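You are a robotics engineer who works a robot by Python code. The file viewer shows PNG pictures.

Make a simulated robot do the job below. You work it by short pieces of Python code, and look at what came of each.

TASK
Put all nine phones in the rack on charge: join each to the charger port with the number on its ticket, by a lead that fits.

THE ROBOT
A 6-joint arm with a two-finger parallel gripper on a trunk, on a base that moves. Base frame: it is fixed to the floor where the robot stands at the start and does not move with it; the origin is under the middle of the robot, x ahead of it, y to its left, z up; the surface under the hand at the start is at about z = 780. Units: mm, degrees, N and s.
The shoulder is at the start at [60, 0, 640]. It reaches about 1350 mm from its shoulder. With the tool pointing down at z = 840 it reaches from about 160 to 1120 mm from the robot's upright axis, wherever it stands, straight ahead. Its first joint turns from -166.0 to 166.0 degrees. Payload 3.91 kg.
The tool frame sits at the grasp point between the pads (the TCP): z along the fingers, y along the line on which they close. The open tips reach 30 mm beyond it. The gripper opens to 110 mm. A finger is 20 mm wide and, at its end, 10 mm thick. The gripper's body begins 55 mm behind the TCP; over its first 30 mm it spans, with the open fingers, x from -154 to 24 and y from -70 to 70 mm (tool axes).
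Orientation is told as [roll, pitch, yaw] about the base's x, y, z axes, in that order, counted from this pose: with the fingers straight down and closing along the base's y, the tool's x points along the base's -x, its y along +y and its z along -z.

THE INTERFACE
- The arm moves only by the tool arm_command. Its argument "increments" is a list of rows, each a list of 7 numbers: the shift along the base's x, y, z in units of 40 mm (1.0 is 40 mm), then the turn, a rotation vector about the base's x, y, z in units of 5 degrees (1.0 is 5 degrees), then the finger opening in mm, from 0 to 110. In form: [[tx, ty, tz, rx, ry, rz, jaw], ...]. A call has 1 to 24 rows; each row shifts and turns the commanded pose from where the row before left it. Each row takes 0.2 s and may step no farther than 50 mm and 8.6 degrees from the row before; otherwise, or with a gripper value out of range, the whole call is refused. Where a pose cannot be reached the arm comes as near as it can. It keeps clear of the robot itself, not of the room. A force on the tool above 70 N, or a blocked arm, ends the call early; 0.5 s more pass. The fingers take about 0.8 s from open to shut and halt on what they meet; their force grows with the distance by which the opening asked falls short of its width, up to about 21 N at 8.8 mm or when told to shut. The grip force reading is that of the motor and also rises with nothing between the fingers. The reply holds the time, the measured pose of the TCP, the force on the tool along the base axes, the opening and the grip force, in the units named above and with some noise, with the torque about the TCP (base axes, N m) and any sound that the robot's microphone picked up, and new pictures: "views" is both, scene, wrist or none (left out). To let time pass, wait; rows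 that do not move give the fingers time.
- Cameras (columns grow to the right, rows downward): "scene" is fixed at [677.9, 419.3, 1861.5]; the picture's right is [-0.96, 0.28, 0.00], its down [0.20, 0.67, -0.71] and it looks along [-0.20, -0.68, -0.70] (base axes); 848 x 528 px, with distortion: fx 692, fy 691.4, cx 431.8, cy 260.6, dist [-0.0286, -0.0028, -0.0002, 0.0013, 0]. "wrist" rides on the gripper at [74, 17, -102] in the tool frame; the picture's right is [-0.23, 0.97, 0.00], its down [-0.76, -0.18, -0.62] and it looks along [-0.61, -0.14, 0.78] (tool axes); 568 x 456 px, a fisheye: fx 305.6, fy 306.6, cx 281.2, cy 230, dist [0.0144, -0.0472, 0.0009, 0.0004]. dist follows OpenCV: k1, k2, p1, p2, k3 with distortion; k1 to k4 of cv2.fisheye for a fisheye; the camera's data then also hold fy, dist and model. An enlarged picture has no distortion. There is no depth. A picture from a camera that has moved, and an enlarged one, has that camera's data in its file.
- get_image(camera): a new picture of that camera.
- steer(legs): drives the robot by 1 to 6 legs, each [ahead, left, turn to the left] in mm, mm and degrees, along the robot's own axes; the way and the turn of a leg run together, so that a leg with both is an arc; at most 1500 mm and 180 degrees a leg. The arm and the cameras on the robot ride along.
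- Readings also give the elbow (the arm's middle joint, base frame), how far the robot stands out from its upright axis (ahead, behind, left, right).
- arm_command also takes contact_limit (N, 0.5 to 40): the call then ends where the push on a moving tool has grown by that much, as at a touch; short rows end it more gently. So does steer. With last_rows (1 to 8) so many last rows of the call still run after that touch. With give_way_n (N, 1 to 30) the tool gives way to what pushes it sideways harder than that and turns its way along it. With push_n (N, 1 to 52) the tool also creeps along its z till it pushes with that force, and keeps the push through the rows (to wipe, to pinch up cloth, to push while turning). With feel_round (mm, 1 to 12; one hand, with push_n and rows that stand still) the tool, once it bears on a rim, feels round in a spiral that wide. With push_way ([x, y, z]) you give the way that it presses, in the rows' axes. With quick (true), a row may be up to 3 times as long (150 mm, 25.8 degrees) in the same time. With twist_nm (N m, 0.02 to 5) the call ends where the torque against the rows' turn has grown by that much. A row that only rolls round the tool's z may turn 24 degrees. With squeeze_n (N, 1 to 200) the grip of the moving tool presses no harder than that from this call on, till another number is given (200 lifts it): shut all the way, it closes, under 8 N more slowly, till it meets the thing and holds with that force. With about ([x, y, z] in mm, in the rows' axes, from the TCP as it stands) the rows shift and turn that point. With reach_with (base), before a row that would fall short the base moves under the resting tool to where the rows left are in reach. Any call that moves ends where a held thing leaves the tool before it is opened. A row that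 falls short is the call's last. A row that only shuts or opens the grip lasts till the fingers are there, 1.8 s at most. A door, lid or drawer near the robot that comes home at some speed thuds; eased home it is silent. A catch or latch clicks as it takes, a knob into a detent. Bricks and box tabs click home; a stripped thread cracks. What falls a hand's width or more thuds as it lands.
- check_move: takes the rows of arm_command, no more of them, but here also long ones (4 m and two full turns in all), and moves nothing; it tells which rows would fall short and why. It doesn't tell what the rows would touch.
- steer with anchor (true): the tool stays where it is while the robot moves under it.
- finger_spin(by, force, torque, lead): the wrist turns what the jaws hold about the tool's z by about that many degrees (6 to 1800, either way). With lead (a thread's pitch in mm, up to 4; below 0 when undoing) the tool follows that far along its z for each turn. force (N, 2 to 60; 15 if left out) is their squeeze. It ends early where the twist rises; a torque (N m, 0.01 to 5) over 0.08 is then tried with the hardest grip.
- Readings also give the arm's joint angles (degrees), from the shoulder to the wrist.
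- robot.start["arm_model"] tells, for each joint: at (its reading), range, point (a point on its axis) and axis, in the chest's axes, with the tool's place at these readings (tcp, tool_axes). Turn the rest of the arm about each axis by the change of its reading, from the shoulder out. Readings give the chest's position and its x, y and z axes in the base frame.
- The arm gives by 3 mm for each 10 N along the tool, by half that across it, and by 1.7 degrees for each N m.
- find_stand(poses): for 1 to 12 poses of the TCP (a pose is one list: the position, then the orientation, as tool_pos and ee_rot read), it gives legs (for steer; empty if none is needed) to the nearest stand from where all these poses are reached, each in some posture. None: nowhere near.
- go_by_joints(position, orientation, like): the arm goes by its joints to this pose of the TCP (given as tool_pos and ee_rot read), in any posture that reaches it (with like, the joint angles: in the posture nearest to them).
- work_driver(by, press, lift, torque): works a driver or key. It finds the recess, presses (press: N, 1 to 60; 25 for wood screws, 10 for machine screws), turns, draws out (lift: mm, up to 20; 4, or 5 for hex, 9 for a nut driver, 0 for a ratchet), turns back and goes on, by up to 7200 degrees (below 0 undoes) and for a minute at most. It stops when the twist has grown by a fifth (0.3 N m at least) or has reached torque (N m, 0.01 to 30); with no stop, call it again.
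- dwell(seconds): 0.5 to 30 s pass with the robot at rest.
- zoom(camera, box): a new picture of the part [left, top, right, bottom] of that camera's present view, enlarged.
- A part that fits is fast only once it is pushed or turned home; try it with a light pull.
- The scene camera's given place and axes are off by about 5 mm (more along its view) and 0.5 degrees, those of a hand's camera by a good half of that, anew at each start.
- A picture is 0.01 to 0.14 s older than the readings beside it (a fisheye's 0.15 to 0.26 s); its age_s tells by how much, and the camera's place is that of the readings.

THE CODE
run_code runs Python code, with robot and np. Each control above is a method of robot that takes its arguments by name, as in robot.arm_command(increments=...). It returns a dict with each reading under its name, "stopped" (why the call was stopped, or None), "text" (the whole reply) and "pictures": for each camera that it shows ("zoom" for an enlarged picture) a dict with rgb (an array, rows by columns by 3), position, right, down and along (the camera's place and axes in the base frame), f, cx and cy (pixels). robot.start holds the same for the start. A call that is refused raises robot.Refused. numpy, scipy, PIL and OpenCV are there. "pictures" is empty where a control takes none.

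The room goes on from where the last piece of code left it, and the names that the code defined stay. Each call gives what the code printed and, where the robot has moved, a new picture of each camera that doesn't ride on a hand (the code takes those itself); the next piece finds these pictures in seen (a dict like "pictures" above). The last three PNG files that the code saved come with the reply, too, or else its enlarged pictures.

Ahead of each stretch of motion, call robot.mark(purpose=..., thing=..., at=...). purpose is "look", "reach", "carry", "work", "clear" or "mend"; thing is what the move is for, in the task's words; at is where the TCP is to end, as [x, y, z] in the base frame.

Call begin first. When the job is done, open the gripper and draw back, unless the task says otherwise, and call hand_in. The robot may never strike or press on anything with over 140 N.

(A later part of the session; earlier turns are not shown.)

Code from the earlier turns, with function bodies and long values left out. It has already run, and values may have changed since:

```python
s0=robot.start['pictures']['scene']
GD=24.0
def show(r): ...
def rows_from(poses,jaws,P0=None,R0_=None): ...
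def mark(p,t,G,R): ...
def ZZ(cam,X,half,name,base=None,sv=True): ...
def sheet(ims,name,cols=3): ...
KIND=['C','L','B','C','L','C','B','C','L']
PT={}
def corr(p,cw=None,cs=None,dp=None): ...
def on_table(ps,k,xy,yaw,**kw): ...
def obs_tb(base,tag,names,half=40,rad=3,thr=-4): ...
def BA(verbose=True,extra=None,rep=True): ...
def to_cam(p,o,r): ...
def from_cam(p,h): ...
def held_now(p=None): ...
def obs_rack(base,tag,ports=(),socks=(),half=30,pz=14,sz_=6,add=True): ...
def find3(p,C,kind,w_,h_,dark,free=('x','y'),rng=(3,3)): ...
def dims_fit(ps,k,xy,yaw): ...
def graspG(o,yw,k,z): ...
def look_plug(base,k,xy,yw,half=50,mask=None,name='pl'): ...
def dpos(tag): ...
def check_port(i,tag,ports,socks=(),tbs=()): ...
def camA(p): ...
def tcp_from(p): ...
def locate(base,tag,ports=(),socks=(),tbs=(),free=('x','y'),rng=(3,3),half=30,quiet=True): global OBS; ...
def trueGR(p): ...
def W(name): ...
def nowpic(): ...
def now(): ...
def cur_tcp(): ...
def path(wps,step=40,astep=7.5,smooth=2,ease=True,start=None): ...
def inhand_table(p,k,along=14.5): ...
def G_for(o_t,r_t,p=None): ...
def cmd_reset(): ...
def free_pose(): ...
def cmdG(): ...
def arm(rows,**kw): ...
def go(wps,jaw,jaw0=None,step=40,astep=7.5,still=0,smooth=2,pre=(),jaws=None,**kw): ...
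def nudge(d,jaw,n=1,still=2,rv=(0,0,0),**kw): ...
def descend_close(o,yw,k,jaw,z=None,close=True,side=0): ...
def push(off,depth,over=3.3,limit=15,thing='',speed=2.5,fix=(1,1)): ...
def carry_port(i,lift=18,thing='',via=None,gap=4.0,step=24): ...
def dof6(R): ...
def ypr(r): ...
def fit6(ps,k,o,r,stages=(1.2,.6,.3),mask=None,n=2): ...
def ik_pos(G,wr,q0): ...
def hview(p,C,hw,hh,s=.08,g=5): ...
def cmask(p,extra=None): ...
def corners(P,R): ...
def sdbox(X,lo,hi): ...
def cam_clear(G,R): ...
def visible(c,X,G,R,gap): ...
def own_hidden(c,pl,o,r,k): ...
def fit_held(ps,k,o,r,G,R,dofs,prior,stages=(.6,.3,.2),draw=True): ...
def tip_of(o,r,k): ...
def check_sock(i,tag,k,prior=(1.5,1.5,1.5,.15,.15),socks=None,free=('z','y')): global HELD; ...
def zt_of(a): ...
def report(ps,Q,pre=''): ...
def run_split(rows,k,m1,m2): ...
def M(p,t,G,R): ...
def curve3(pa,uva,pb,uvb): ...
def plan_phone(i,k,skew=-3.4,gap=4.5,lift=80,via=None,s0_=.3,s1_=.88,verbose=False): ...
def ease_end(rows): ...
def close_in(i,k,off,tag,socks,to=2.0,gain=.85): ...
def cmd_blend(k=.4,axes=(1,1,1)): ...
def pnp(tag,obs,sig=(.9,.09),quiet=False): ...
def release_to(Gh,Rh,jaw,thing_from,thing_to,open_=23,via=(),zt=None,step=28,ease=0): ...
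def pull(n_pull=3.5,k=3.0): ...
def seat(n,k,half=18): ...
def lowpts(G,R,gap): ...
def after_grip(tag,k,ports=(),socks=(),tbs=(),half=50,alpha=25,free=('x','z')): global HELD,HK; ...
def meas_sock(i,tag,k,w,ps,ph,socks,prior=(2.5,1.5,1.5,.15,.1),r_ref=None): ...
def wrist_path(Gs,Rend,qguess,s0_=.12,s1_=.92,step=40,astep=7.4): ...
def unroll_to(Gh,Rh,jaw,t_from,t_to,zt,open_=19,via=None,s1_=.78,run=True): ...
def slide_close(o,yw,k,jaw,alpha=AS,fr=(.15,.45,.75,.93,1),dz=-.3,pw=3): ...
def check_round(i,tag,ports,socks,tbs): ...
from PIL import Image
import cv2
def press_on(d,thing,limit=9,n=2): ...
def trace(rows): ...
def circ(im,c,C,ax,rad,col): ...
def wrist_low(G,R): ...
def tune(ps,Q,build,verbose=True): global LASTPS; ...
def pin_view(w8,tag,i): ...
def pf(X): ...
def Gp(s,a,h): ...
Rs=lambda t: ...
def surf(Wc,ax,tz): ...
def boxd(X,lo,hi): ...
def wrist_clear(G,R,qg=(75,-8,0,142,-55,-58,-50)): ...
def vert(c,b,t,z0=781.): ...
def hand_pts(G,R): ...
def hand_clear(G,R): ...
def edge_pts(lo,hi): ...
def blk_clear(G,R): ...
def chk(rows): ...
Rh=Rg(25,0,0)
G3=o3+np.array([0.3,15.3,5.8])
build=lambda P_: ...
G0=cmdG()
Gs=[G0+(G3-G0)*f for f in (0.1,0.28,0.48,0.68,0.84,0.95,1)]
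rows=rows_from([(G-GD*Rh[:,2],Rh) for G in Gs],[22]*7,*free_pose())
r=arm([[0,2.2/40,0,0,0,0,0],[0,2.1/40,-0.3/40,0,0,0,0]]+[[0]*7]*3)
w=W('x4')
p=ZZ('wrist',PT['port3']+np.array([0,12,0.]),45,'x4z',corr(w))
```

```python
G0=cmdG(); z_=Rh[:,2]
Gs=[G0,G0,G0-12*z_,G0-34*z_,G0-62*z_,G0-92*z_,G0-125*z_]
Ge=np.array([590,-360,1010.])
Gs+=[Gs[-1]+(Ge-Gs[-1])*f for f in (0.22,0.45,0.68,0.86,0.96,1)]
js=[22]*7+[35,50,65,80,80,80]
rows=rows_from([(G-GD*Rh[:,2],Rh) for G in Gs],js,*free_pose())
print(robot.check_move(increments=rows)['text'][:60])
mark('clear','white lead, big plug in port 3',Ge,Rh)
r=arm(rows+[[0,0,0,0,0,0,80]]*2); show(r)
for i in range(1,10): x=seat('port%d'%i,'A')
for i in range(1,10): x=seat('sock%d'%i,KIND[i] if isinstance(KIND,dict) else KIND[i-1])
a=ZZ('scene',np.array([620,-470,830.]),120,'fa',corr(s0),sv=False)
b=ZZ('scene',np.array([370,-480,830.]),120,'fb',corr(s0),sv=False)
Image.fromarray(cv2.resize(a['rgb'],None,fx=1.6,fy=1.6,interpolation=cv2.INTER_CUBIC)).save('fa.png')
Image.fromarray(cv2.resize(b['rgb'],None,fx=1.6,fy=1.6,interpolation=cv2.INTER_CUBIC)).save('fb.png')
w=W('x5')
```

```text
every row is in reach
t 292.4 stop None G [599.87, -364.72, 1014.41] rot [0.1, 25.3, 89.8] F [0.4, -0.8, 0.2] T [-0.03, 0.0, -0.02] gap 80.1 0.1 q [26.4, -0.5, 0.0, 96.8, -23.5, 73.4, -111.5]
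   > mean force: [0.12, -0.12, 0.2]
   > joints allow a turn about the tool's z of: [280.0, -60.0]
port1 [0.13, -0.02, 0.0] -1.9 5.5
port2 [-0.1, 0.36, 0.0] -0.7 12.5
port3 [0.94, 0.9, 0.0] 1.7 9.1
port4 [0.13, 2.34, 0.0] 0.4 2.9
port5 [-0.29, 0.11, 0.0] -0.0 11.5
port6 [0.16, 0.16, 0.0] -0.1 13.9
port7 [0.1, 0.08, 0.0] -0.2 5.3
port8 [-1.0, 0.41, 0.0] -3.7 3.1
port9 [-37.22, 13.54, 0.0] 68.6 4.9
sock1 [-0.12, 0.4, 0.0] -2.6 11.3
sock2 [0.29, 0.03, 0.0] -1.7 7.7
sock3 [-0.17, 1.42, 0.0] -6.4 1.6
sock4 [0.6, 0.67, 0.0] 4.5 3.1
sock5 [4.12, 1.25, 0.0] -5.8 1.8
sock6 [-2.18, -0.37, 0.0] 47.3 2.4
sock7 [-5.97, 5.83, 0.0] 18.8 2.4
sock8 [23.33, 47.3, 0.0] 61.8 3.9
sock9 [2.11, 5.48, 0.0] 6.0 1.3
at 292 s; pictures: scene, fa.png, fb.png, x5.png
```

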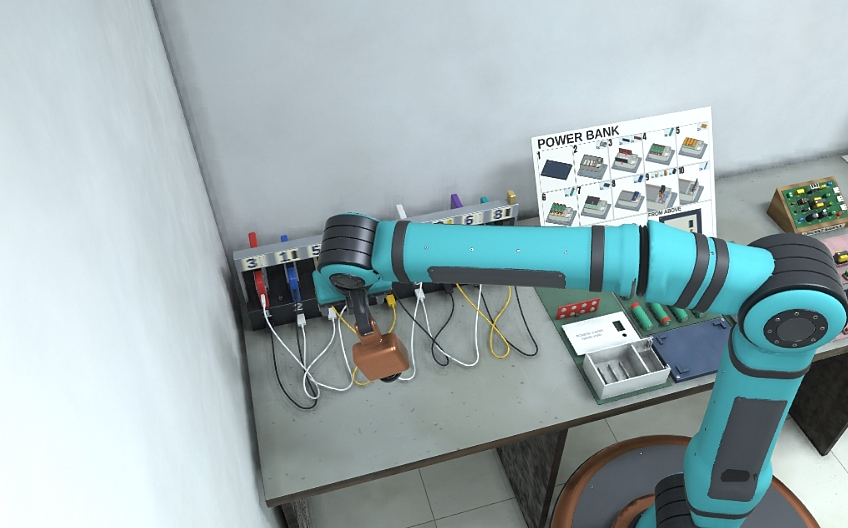

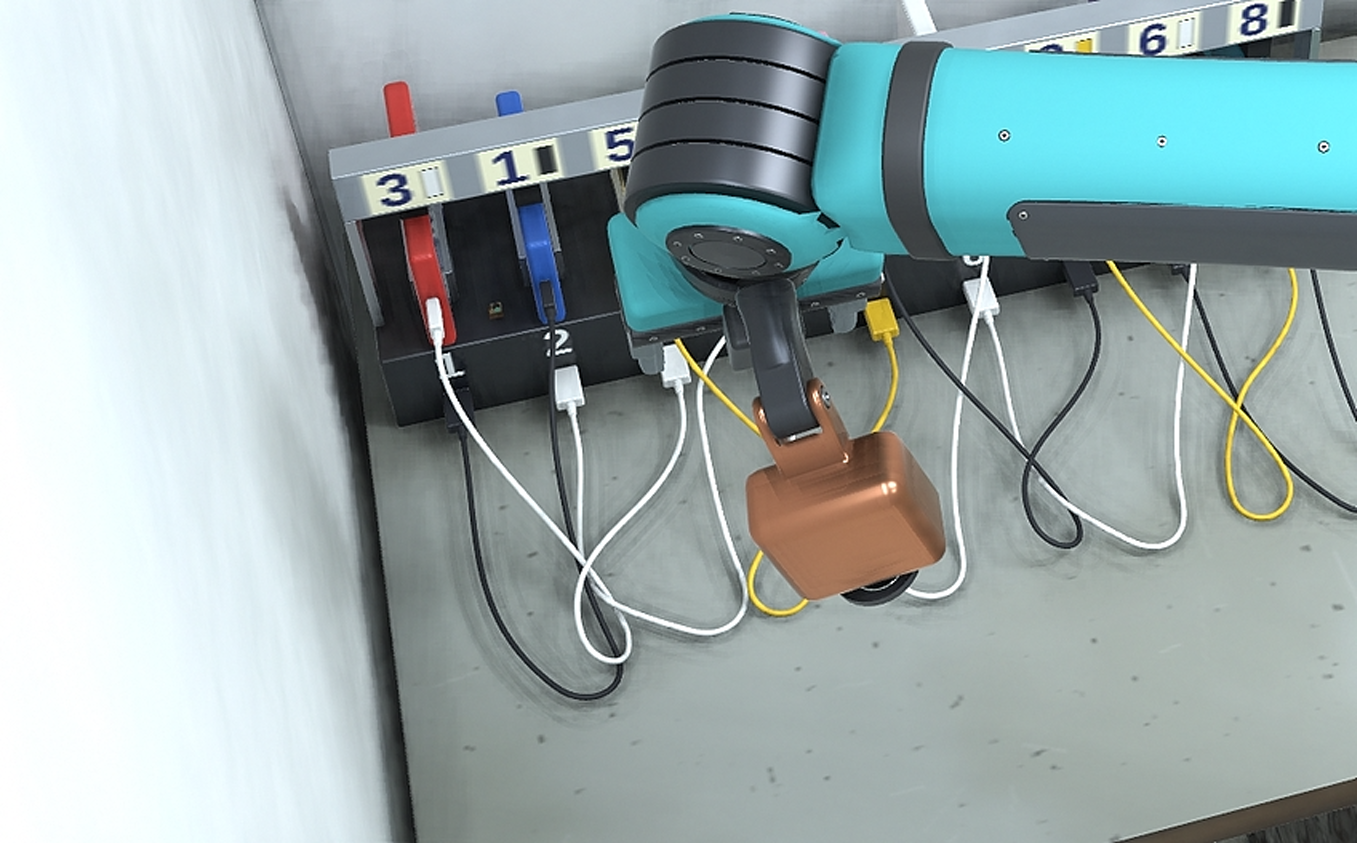

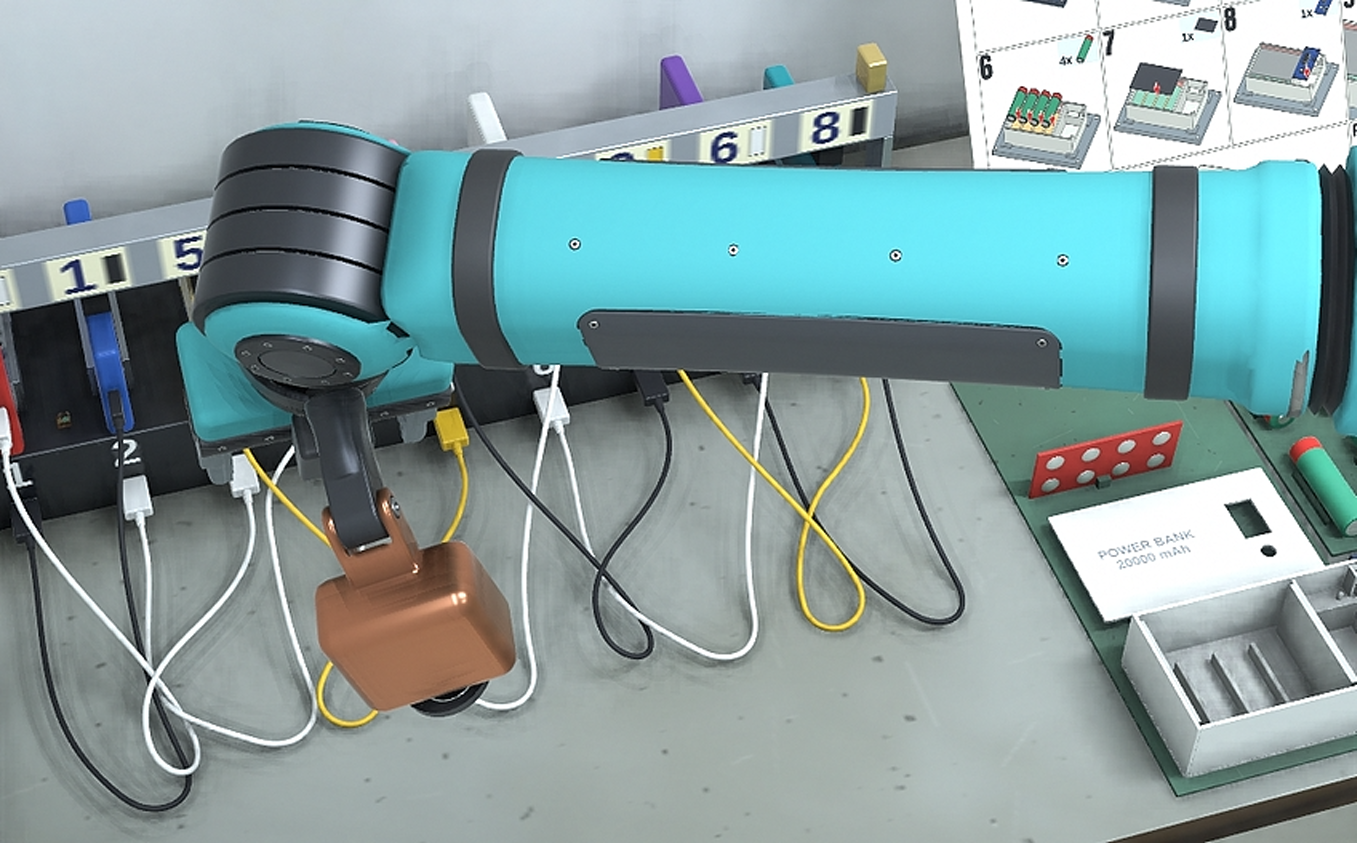

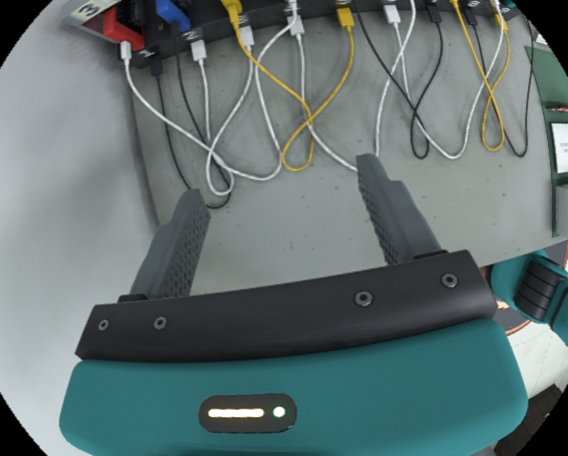

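```python
G0=cmdG(); Ge=np.array([575,-215,965.])
Gs=[G0+(Ge-G0)*f for f in (0.1,0.3,0.55,0.78,0.93,1)]
rows=rows_from([(G-GD*Rh[:,2],Rh) for G in Gs],[80]*6,*free_pose())
print(robot.check_move(increments=rows)['text'][:60])
mark('clear','phones and leads: draw back from the rack',Ge,Rh)
r=arm(rows+[[0,0,0,0,0,0,80]]*2); show(r)
for i in range(1,10): x=seat('port%d'%i,'A')
for i in range(1,10): x=seat('sock%d'%i,KIND[i] if isinstance(KIND,dict) else KIND[i-1])
ims=[]
for nm in ['port2','port3','port4','sock3','sock4','sock9']:
    p=ZZ('scene',PT[nm]+np.array([0,8,0.]),13,'f',corr(s0),sv=False); ims.append(p['rgb'][:,160:690])
sheet([cv2.resize(i_,(400,400),interpolation=cv2.INTER_AREA) for i_ in ims],'socks.png',3)
a=ZZ('scene',np.array([620,-500,840.]),105,'fa',corr(s0),sv=False)
b=ZZ('scene',np.array([350,-500,840.]),105,'fb',corr(s0),sv=False)
Image.fromarray(cv2.resize(a['rgb'],None,fx=1.6,fy=1.6,interpolation=cv2.INTER_CUBIC)).save('fa.png')
Image.fromarray(cv2.resize(b['rgb'],None,fx=1.6,fy=1.6,interpolation=cv2.INTER_CUBIC)).save('fb.png')
```

```text
every row is in reach
t 294.0 stop None G [584.82, -220.99, 969.21] rot [0.1, 25.3, 90.0] F [0.0, 0.0, 0.7] T [0.01, 0.02, 0.03] gap 80.1 0.1 q [13.0, -6.2, 0.0, 107.4, -25.6, 74.4, -96.8]
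   > mean force: [-0.6, 0.52, 0.03]
   > joints allow a turn about the tool's z of: [270.0, -70.0]
port1 [0.21, -0.07, 0.0] -1.8 5.6
port2 [-0.11, 0.35, 0.0] -0.7 12.6
port3 [0.51, 0.85, 0.0] 0.5 12.1
port4 [0.13, 0.3, 0.0] 0.2 13.5
port5 [-0.04, 0.18, 0.0] 2.9 7.2
port6 [0.16, 0.16, 0.0] -0.1 14.0
port7 [0.01, -0.15, 0.0] -0.5 5.6
port8 [0.0, -0.11, 0.0] -0.5 6.0
port9 [-0.23, 0.17, 0.0] -0.4 11.5
sock1 [-0.13, 0.39, 0.0] -2.6 11.4
sock2 [0.29, 0.04, 0.0] -1.6 8.5
sock3 [-0.12, -0.04, 0.0] 0.4 7.1
sock4 [0.37, 0.36, 0.0] -0.9 11.8
sock5 [0.12, -0.12, 0.0] -0.8 9.3
sock6 [-2.52, 0.29, 0.0] -10.4 7.2
sock7 [-0.13, 0.06, 0.0] -0.4 10.1
sock8 [0.04, -0.0, 0.0] -2.3 12.3
sock9 [0.04, -0.41, 0.0] -2.1 7.3
at 294 s; pictures: scene, socks.png, fa.png, fb.png
```

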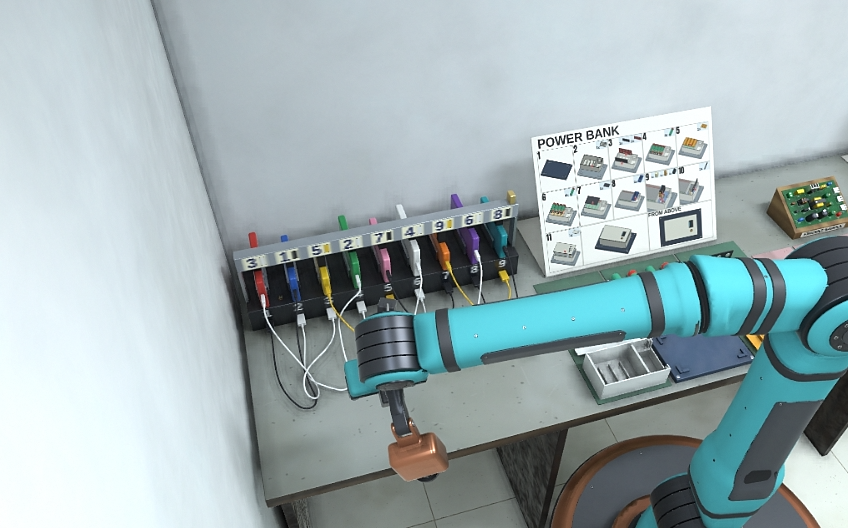

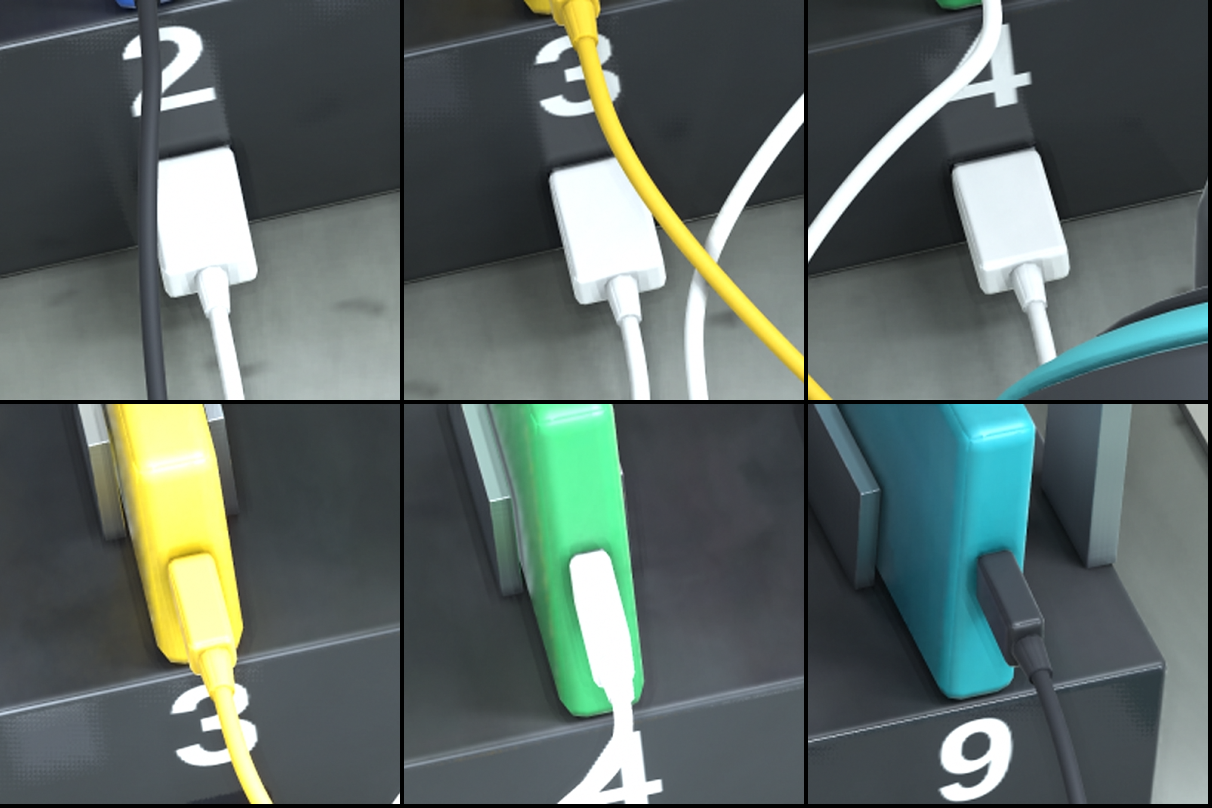

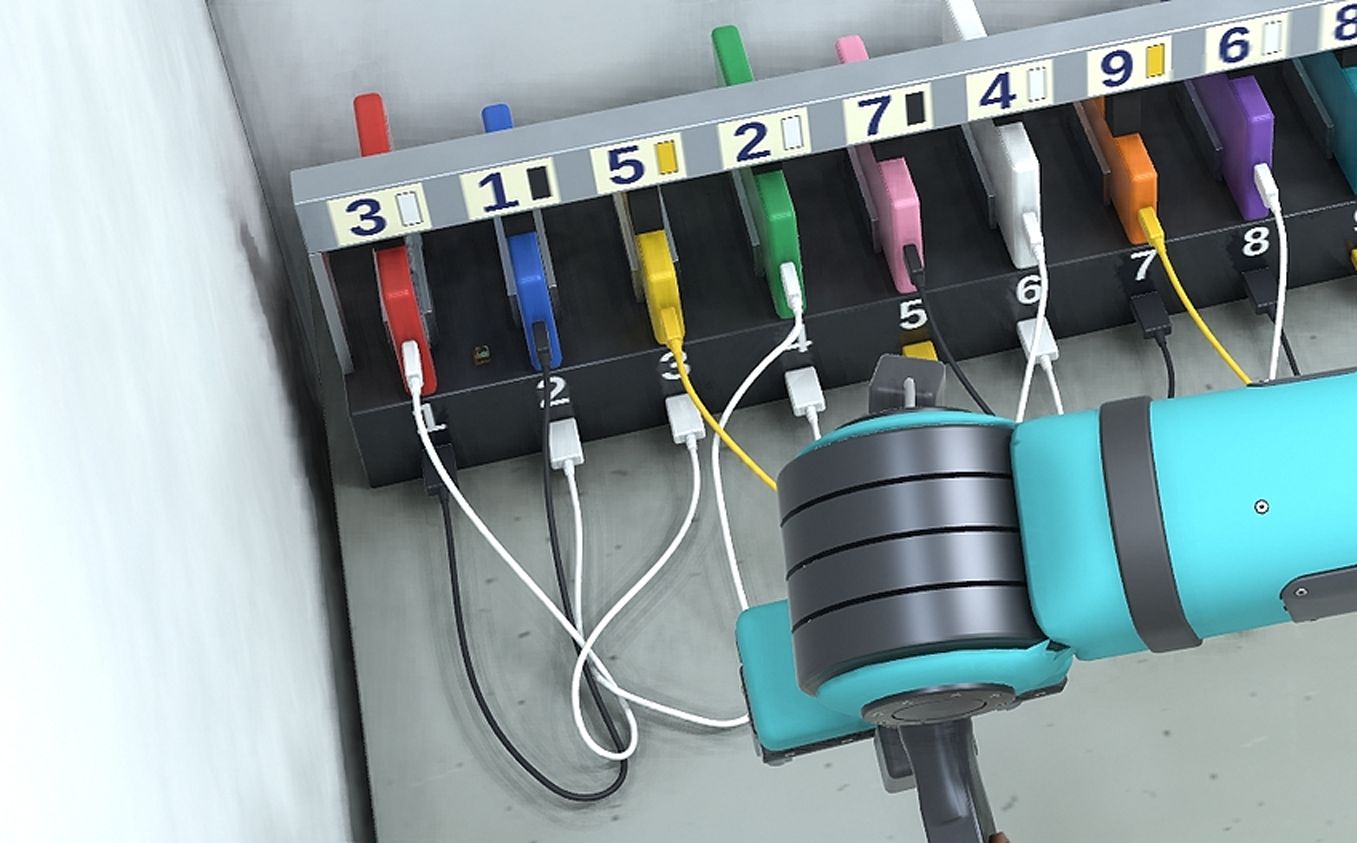

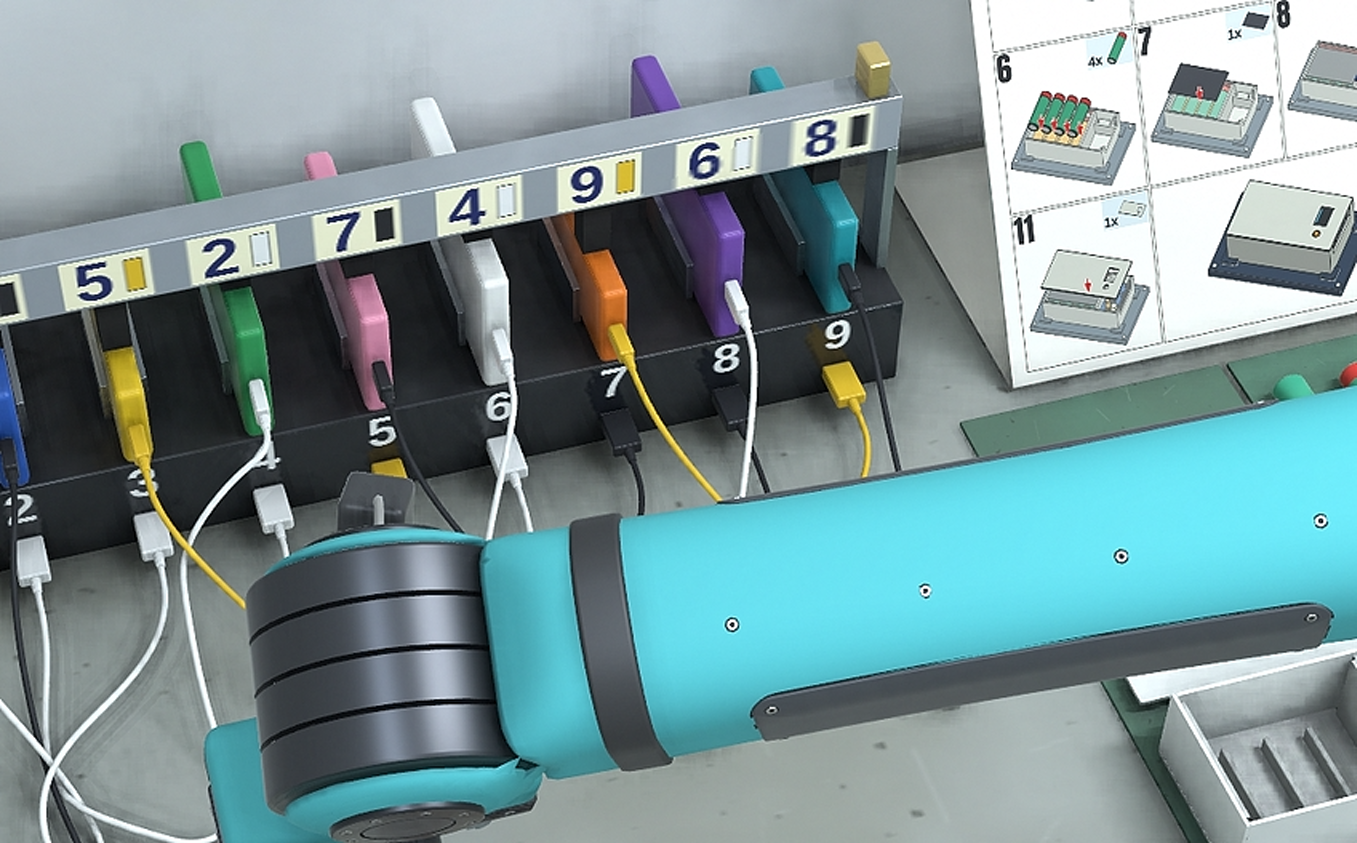

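Request:
hand_in()

```text
Handed in.
```

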